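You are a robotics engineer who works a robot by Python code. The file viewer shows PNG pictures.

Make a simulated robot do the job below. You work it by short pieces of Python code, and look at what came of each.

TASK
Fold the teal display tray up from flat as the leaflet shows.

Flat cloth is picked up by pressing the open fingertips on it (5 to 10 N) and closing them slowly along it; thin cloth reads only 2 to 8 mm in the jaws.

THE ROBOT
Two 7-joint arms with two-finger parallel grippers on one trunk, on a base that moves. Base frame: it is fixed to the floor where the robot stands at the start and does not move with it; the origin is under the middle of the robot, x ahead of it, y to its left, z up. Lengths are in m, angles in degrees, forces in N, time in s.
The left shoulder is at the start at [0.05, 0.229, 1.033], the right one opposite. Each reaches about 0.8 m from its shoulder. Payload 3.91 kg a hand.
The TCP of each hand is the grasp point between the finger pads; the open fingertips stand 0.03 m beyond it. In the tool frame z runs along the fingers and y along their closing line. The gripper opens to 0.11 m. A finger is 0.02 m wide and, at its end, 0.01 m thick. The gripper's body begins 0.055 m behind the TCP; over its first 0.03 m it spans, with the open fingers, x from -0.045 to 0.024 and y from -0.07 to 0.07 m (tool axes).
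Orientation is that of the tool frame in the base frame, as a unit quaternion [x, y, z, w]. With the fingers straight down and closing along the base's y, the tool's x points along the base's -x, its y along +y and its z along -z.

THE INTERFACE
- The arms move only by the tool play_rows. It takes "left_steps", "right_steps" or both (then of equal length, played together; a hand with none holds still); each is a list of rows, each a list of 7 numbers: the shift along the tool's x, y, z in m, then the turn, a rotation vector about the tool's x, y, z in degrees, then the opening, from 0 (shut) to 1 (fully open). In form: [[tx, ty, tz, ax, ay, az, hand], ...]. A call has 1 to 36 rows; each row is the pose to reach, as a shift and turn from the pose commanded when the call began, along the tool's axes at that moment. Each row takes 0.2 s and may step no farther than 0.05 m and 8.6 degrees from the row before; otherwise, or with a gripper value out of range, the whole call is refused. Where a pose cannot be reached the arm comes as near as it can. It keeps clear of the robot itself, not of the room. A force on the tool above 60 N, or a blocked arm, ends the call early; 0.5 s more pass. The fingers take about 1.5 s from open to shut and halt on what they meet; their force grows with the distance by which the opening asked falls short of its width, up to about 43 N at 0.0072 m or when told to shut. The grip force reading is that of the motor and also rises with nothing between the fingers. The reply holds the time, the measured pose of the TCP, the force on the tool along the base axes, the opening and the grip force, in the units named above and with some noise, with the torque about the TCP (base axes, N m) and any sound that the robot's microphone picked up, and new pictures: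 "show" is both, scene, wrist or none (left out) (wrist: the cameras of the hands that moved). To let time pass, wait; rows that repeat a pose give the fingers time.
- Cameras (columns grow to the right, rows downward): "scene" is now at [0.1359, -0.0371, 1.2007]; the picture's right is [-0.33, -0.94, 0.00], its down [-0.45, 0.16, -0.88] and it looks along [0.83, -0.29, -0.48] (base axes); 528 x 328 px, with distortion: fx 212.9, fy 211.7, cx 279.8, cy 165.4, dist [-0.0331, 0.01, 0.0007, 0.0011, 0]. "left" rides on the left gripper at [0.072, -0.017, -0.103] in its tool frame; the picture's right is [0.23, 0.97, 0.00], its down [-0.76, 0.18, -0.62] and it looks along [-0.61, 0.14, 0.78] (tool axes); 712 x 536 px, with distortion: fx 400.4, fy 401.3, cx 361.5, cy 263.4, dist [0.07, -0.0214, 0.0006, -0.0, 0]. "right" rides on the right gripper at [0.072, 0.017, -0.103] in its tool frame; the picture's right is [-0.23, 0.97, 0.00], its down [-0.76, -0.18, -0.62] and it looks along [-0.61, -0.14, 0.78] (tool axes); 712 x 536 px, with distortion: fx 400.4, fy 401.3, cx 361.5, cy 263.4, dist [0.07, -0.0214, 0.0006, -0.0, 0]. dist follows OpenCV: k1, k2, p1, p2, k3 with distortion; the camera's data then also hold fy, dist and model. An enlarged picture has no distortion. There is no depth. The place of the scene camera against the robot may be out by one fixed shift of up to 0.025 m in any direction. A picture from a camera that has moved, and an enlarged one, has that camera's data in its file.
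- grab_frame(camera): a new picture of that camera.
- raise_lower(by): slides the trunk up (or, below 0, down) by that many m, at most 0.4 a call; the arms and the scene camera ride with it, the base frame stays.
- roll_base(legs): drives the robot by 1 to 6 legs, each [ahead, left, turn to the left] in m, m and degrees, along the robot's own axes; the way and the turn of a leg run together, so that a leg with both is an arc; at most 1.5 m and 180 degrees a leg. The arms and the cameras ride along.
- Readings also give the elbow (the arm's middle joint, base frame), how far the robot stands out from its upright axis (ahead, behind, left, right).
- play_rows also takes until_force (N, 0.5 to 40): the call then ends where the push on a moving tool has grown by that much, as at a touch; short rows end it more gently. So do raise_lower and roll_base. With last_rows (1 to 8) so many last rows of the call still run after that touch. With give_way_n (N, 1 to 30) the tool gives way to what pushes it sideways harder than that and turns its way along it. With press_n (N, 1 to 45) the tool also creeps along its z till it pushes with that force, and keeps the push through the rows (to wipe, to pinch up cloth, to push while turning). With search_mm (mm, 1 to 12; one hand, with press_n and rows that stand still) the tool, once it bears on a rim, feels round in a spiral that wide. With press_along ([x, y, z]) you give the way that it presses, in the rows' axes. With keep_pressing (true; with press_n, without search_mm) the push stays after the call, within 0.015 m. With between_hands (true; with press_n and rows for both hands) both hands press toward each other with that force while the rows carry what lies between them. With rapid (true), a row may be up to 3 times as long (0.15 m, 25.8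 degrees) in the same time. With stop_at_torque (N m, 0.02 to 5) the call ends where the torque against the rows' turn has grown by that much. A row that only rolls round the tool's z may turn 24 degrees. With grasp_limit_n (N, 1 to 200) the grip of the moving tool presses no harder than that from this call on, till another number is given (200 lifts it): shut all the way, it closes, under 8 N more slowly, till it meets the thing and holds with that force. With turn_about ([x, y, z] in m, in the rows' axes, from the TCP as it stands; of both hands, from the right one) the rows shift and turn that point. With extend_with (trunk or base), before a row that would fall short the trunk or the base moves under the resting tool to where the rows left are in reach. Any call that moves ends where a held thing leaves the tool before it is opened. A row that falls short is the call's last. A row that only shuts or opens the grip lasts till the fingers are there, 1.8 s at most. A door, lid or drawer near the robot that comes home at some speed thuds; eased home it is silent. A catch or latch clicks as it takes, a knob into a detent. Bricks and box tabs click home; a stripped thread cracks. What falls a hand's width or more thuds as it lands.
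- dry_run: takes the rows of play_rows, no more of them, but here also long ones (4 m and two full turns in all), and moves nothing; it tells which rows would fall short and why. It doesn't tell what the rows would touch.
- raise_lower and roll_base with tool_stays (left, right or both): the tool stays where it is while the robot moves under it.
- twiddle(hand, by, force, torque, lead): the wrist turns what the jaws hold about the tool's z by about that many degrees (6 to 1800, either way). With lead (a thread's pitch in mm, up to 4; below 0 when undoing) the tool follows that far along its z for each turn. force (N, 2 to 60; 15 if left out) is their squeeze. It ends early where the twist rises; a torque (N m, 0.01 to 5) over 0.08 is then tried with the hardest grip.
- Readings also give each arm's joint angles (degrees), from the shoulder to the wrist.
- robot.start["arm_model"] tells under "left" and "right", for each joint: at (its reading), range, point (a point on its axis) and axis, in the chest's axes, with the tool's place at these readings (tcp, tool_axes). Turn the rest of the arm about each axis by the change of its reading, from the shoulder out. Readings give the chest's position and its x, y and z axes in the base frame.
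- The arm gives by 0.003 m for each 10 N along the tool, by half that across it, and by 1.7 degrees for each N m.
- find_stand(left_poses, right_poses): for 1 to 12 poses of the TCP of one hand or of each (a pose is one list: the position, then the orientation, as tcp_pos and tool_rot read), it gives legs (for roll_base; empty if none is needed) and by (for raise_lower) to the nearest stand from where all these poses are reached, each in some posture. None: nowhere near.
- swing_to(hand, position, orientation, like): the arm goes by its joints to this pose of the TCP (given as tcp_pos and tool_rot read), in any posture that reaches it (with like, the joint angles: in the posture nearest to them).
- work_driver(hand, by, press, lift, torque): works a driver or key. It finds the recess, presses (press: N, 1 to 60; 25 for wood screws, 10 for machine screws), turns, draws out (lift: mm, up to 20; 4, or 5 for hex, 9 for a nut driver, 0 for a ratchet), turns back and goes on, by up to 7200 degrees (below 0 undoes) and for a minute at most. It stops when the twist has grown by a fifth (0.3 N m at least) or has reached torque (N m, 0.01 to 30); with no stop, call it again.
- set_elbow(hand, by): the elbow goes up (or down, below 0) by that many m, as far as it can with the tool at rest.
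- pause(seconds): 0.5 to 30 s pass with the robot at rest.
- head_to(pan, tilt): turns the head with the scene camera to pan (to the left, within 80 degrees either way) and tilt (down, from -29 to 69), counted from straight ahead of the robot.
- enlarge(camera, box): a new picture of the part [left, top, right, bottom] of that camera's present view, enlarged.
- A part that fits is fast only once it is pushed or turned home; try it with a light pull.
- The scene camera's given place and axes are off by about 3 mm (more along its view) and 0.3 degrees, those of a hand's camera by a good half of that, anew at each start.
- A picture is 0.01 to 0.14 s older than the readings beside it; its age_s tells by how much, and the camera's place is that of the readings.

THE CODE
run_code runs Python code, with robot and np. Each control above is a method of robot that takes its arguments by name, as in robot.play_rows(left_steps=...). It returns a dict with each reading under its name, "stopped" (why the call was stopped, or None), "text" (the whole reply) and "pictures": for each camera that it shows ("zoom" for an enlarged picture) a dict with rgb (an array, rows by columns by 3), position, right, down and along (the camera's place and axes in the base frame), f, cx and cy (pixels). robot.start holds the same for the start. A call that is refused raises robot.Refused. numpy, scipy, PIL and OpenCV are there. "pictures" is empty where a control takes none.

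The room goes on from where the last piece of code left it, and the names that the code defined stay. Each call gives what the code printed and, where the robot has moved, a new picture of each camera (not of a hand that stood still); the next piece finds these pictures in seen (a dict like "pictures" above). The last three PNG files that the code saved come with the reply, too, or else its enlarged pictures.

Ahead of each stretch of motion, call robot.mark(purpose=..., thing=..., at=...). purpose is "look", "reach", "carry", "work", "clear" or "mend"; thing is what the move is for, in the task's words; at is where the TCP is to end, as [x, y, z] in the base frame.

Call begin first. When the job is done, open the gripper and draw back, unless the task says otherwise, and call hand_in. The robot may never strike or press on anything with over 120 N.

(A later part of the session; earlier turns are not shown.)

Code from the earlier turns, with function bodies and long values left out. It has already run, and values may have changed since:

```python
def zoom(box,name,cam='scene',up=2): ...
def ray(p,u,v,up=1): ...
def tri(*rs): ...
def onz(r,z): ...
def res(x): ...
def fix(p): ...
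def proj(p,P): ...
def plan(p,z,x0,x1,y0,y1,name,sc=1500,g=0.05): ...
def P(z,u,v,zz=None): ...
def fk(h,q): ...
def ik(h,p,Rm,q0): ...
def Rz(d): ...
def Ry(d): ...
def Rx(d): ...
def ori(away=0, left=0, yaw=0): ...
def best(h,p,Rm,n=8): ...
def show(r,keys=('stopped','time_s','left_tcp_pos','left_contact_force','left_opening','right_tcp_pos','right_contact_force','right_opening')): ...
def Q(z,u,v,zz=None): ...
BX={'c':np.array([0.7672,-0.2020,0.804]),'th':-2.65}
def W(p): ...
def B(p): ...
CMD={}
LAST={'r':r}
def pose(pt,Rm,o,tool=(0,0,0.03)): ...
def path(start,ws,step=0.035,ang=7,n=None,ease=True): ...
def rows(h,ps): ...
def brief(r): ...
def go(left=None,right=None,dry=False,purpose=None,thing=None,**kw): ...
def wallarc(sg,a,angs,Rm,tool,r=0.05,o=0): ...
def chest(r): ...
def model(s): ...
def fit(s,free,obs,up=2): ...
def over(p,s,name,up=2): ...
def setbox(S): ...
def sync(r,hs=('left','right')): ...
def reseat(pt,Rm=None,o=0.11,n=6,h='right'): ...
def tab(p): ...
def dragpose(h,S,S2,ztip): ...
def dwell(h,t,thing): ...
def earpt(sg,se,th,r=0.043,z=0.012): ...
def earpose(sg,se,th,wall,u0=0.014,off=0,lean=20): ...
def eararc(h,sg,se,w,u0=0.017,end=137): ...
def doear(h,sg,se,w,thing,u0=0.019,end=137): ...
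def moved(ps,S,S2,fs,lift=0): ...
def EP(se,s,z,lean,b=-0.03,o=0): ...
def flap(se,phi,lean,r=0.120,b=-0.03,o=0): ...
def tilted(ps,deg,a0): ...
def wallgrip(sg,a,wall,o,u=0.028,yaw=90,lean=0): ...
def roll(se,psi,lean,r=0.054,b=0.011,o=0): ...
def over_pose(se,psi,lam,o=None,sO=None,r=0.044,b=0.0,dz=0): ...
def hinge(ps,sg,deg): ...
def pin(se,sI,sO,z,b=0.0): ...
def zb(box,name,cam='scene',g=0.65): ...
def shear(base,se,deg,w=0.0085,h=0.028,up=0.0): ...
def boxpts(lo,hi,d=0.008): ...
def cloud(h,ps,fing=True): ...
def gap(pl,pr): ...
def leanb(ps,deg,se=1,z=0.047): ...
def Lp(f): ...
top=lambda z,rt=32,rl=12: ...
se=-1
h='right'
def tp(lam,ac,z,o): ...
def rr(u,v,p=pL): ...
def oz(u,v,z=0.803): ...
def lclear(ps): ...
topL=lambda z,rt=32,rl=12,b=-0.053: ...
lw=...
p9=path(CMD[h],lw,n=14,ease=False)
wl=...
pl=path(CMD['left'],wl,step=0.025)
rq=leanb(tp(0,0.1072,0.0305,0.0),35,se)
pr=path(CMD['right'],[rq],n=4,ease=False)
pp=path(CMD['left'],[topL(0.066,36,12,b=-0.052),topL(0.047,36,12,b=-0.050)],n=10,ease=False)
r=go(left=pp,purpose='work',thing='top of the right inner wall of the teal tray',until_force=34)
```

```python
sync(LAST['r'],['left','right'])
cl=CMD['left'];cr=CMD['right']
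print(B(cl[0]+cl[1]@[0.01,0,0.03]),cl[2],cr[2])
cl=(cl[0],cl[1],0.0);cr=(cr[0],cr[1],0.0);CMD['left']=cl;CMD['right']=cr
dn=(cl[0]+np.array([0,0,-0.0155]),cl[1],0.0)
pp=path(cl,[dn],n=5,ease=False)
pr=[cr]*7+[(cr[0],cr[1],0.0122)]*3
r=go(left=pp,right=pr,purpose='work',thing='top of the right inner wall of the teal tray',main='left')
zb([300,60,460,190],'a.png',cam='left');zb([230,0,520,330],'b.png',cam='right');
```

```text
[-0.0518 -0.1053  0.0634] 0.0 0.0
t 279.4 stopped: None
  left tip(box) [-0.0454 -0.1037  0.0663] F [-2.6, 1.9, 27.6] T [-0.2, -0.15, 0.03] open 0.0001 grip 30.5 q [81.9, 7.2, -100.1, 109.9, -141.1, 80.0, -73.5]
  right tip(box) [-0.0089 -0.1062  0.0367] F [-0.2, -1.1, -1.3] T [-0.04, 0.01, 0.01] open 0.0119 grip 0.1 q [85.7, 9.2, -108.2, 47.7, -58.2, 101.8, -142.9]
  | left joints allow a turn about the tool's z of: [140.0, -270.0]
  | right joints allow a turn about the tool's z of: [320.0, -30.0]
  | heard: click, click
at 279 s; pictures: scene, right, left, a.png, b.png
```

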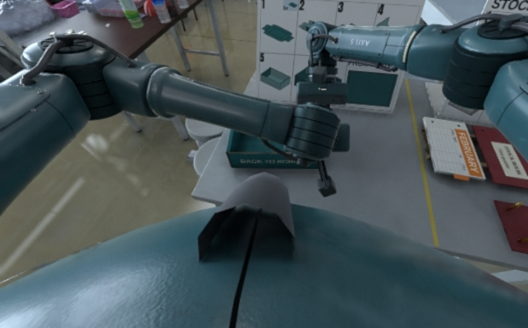

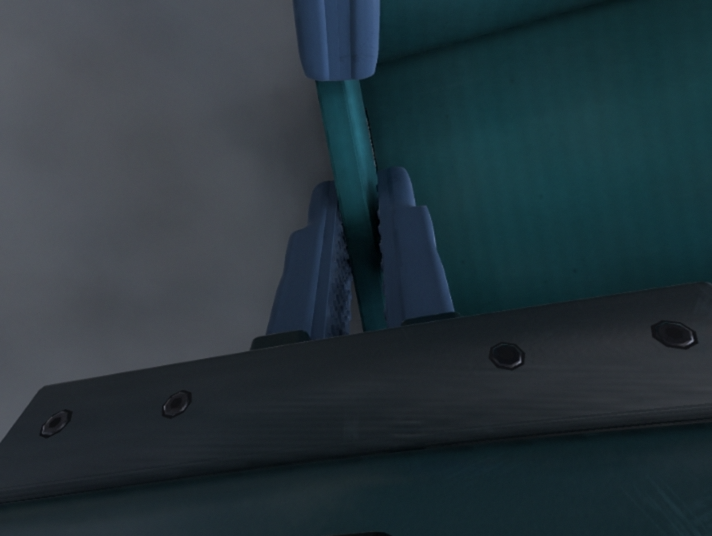

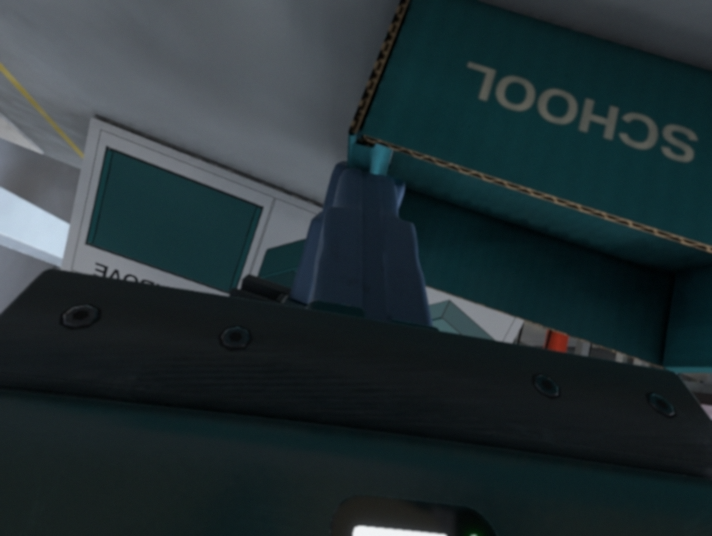

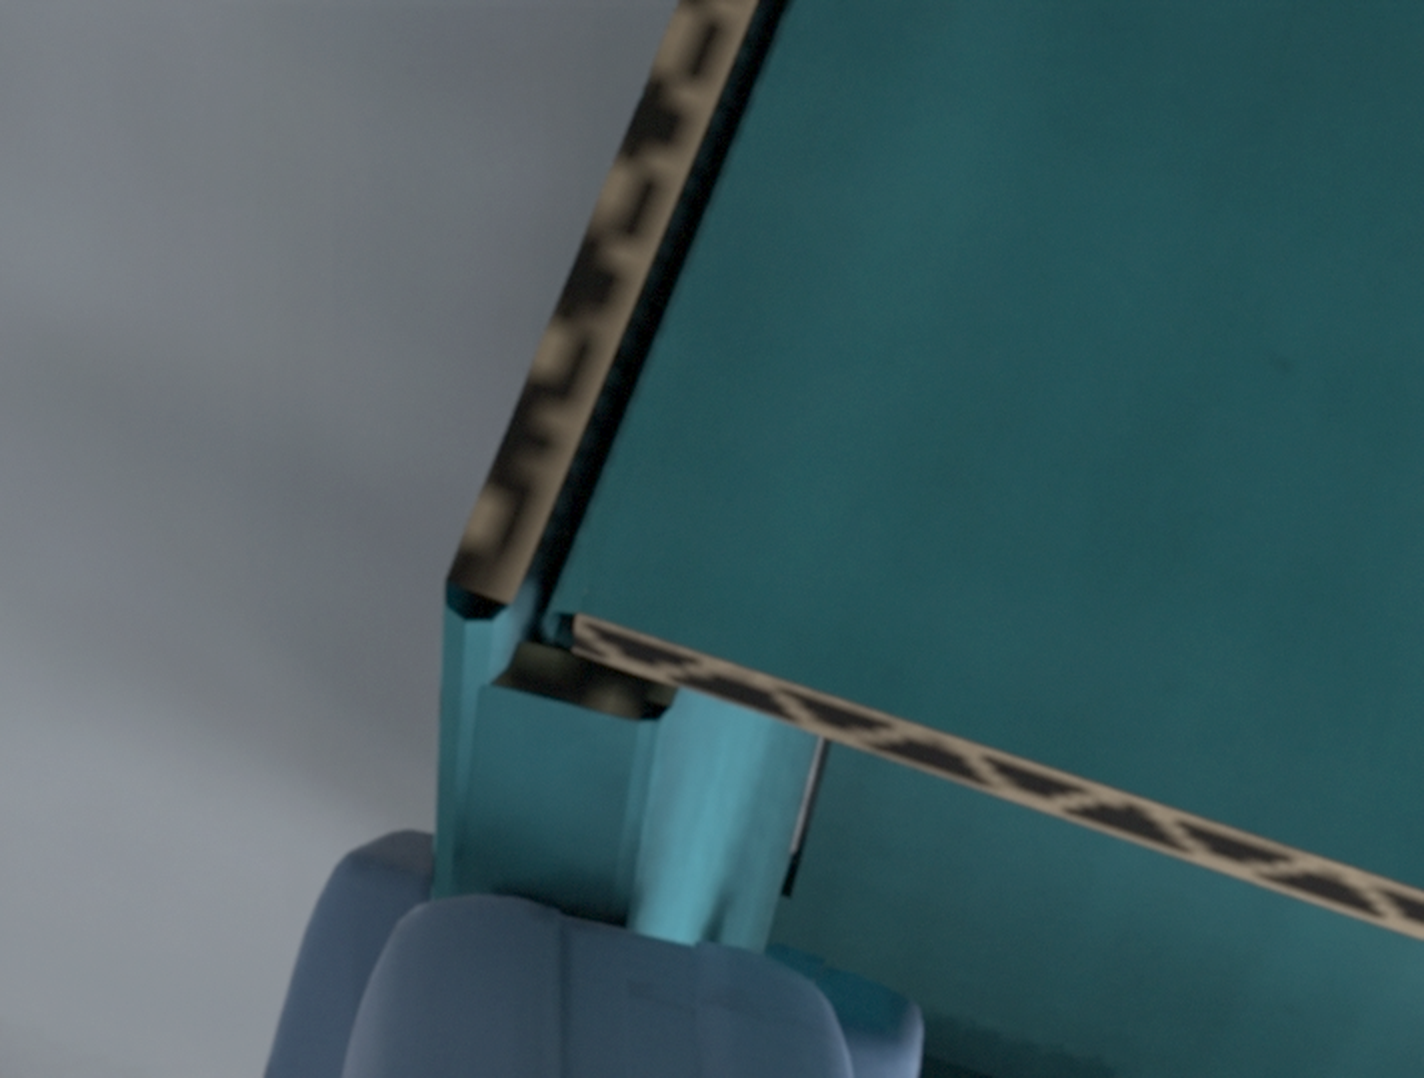

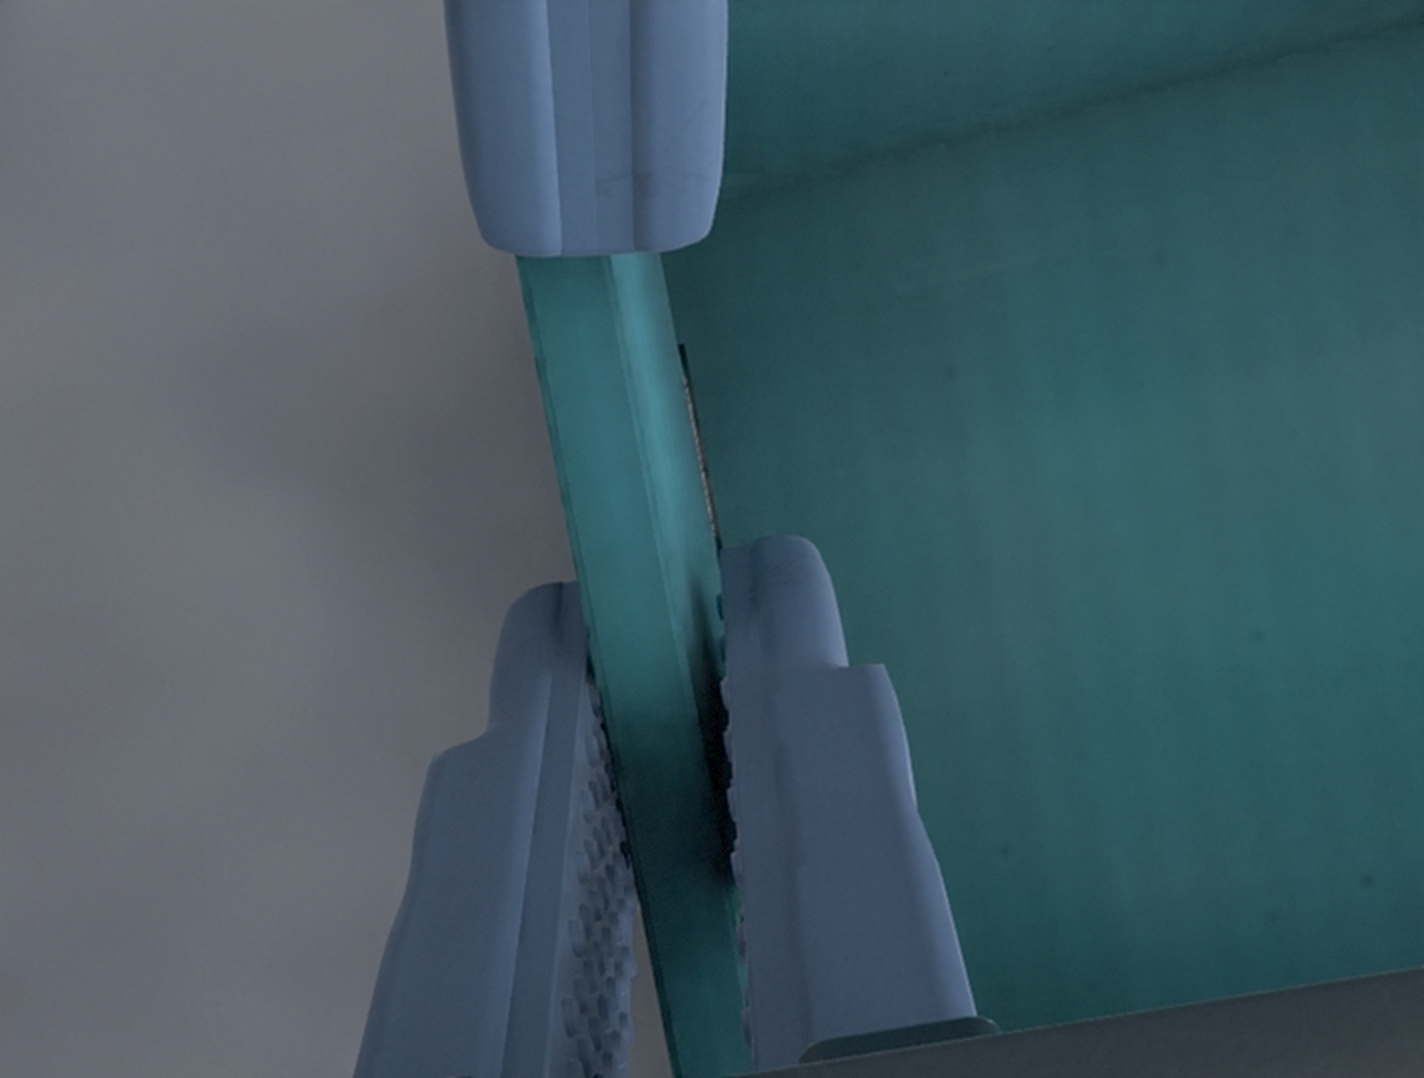

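```python
cl=CMD['left'];cr=CMD['right']
Z=lambda c,d,o:(c[0]+Rz(BX['th'])@np.array(d),c[1],o)
wl=[Z(cl,(0,0,0.024),0.0),Z(cl,(-0.012,0.03,0.055),0.01),pose((-0.06,0.16,0.16),ori(0,18),0.08)]
pl=[cl]+path(cl,wl[:1],n=2,ease=False)+path(wl[0],wl[1:],n=13)
wr=[Z(cr,(0,0,0),0.032),Z(cr,(0.018,-0.001,0.05),0.05),pose((0.0,-0.14,0.125),ori(25,-6),0.07),pose((-0.05,-0.21,0.16),ori(3,-18),0.08)]
pr=[Z(cr,(0,0,0),0.024),Z(cr,(0,-0.0005,0.001),0.032)]+path(wr[0],wr[1:],n=14)
print([round(float(gap(a,b)),3) for a,b in zip(pl,pr)]);print([round(float(lclear(b)),3) for b in pr])
print([np.round(B(b[0]+b[1]@[0,0,.03]),3).tolist() for b in pr])
go(left=pl,right=pr,dry=True)
```

```text
[0.022, 0.029, 0.034, 0.045, 0.054, 0.059, 0.064, 0.059, 0.079, 0.104, 0.132, 0.166, 0.201, 0.235, 0.267, 0.297]
[0.075, 0.075, 0.075, 0.077, 0.081, 0.091, 0.116, 0.137, 0.157, 0.17, 0.182, 0.194, 0.205, 0.214, 0.223, 0.23]
[[-0.008, -0.107, 0.037], [-0.008, -0.107, 0.038], [-0.001, -0.106, 0.05], [0.005, -0.106, 0.064], [0.009, -0.107, 0.077], [0.01, -0.109, 0.091], [0.009, -0.117, 0.105], [0.004, -0.131, 0.118], [-0.002, -0.144, 0.128], [-0.008, -0.155, 0.136], [-0.014, -0.166, 0.143], [-0.022, -0.177, 0.149], [-0.029, -0.186, 0.154], [-0.036, -0.195, 0.157], [-0.043, -0.203, 0.159], [-0.05, -0.21, 0.16]]
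dry 16 every row is in reach
at 279 s; pictures: scene
```

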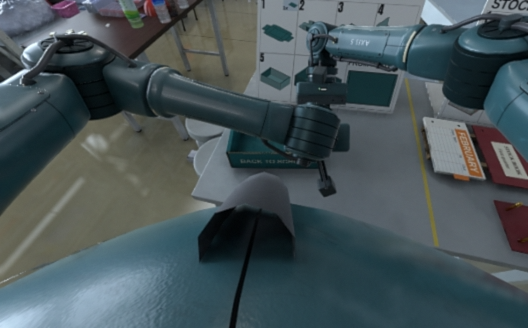

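```python
r=go(left=pl,right=pr,purpose='clear',thing='teal display tray',main='right',grasp_limit_n=200)
pF=zb([212,98,336,175],'a.png');zb([280,105,345,172],'b.png');zb([205,105,270,172],'c.png');
```

```text
t 284.2 stopped: None
  left tip(box) [-0.0592  0.1632  0.16  ] F [0.9, -0.4, 0.6] T [0.01, -0.01, -0.01] open 0.0802 grip 0.0 q [86.6, 56.1, -77.9, 112.4, -77.9, 84.8, -123.2]
  right tip(box) [-0.0513 -0.2094  0.1608] F [-0.4, 0.9, 0.4] T [-0.01, 0.03, -0.01] open 0.0798 grip 0.0 q [104.0, 57.9, -99.8, 107.7, -68.1, 78.4, -131.7]
  | left joints allow a turn about the tool's z of: [50.0, -300.0]
  | right joints allow a turn about the tool's z of: [320.0, -40.0]
at 284 s; pictures: scene, right, left, a.png, b.png, c.png
```

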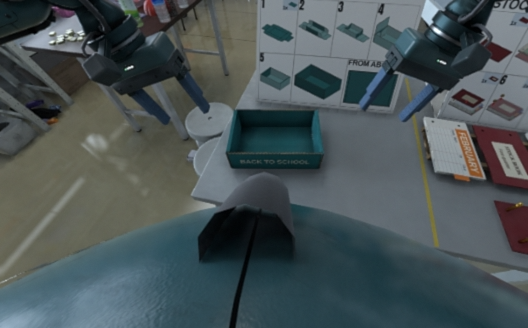

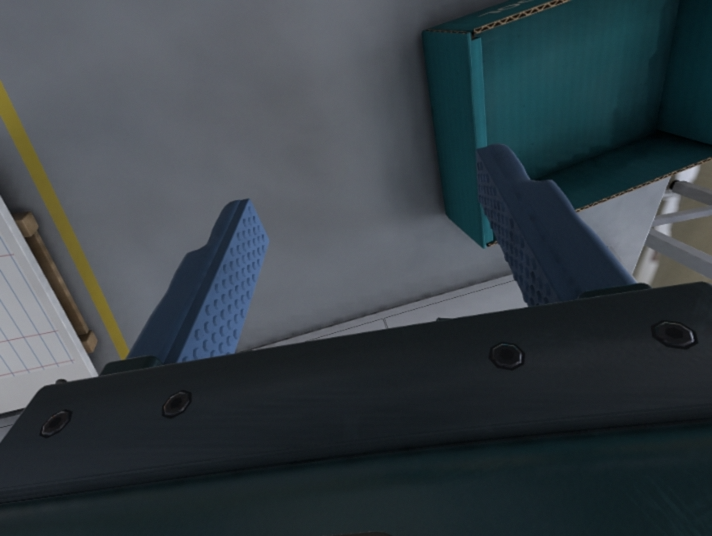

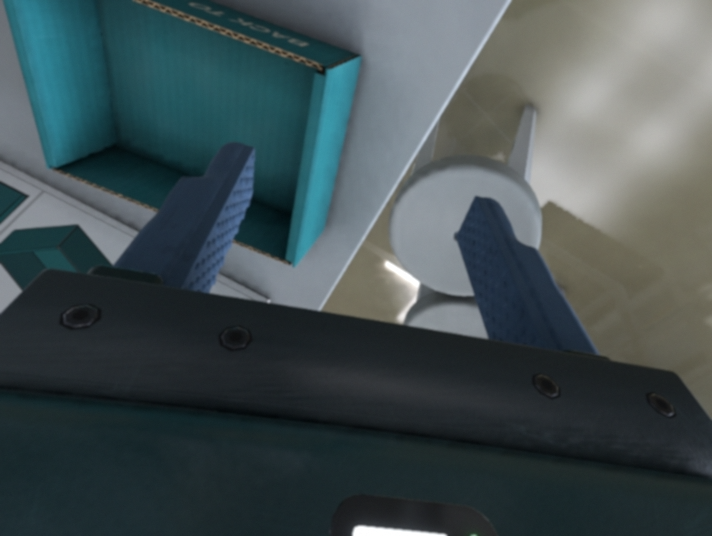

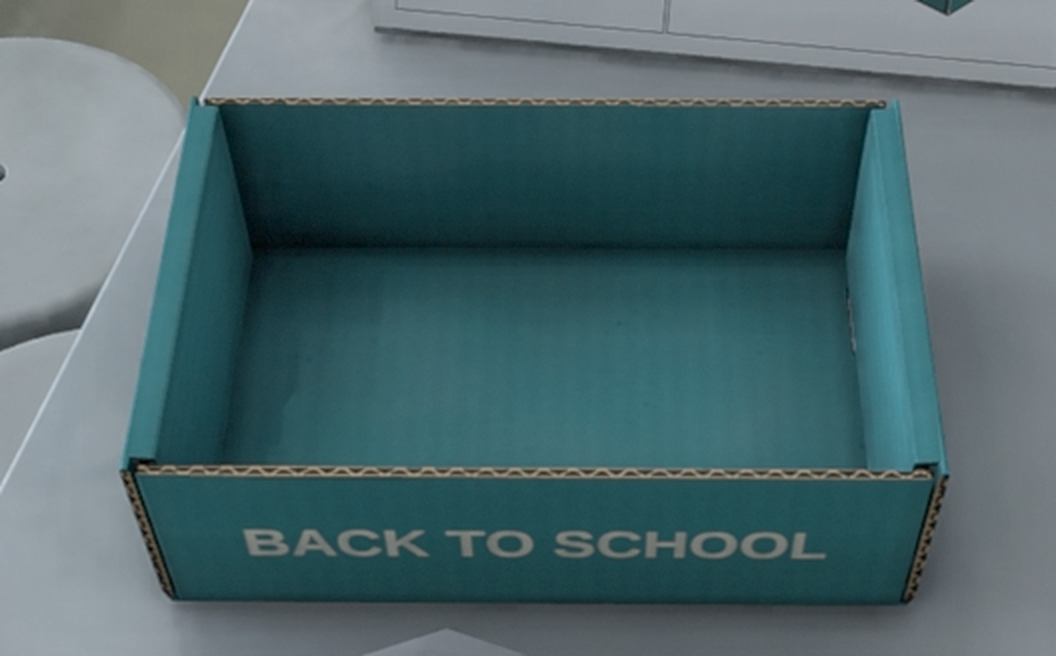

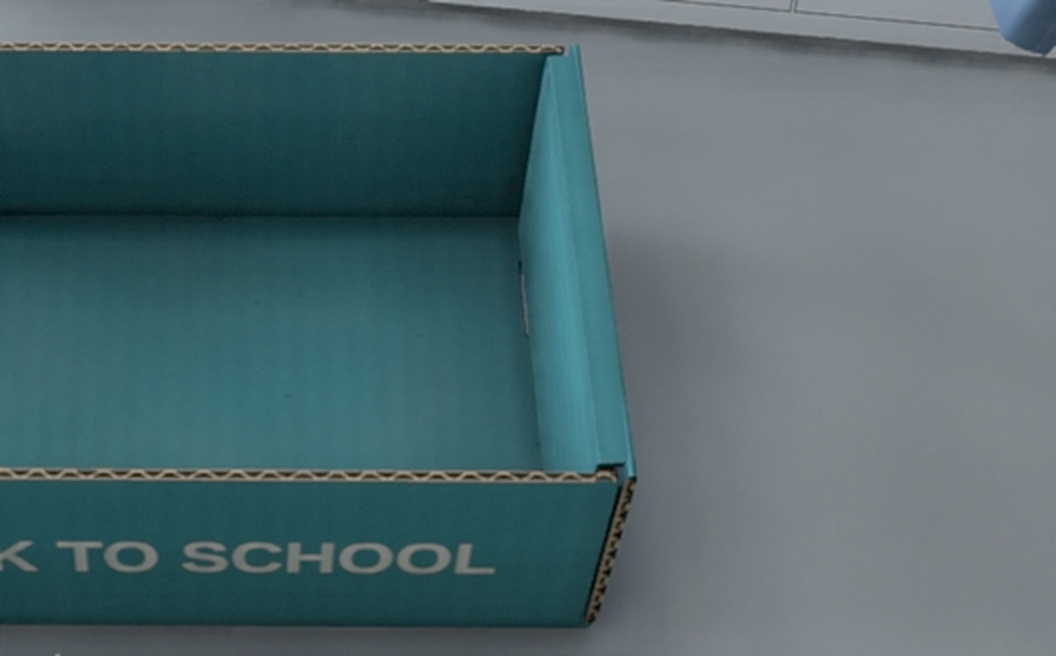

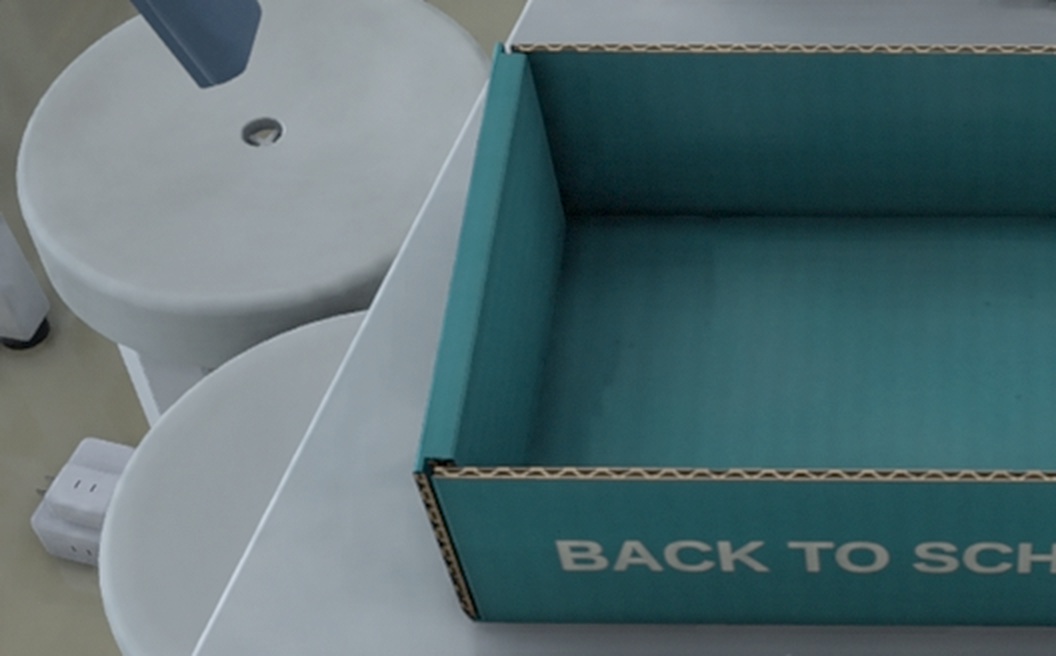

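```python
zb([0,0,230,180],'a.png',cam='left');zb([520,0,712,170],'b.png',cam='right',g=0.5)
def oz2(u,v,z): return B(onz(ray(pF,u,v,2),z))
for n,(u,v,z) in dict(NLtop=(138,471,0.866),NRtop=(932,474,0.866),FLtop=(205,102,0.866),FRtop=(886,104,0.866),NLbot=(177,600,0.801),NRbot=(905,604,0.801),iLfar=(252,248,0.804),iRfar=(846,248,0.804),iLtop=(156,458,0.867),iRtop=(915,461,0.867)).items(): print(n,oz2(u,v,z))
```

```text
NLtop [-0.0743  0.1025  0.062 ]
NRtop [-0.0741 -0.1076  0.062 ]
FLtop [0.0698 0.1028 0.062 ]
FRtop [ 0.0699 -0.1082  0.062 ]
NLbot [-0.0724  0.1046 -0.003 ]
NRbot [-0.0725 -0.1103 -0.003 ]
iLfar [0.0684 0.0975 0.    ]
iRfar [ 0.0695 -0.1033  0.    ]
iLtop [-0.0707  0.098   0.063 ]
iRtop [-0.0706 -0.1033  0.063 ]
at 284 s; pictures: a.png, b.png
```

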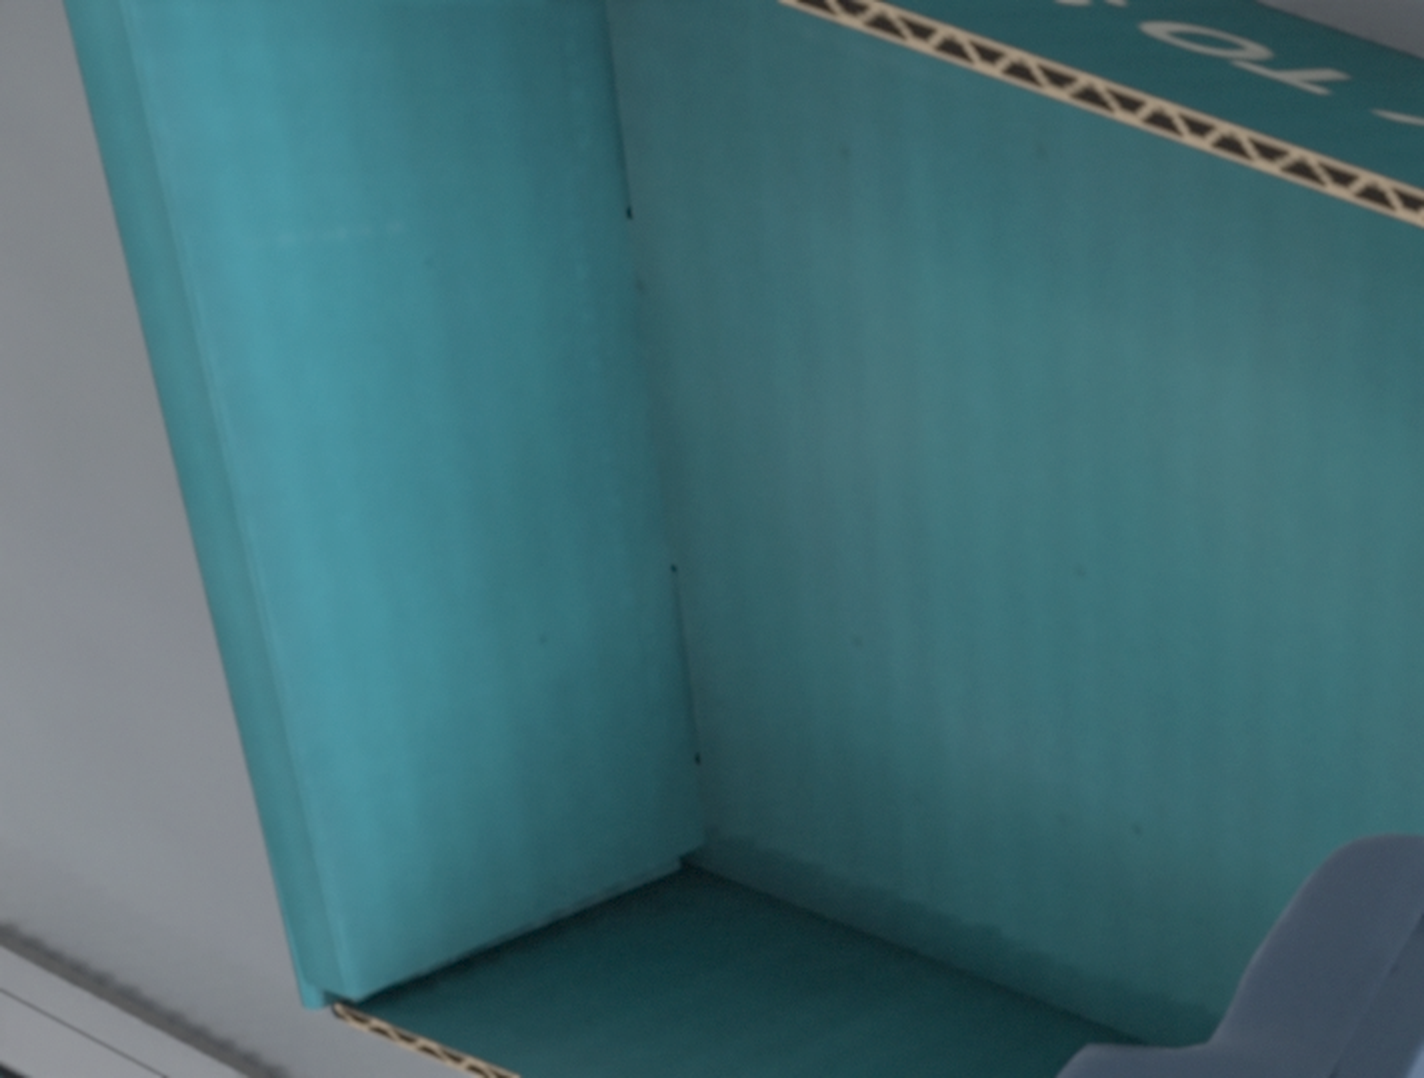

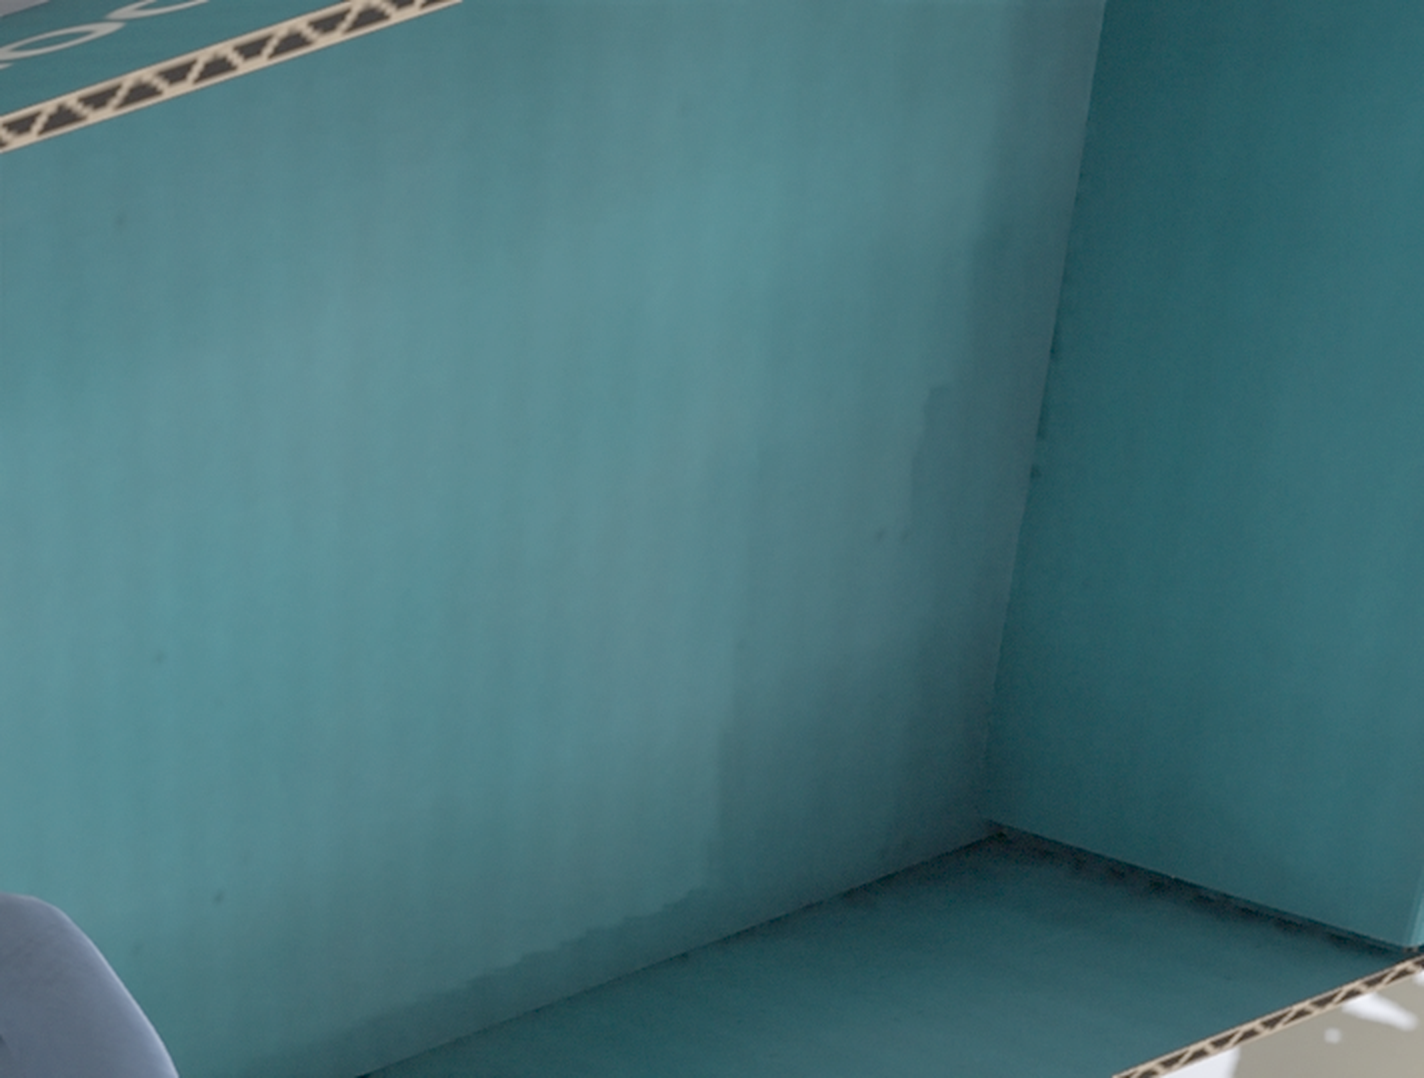

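Request:
hand_in()

```text
Handed in.
```

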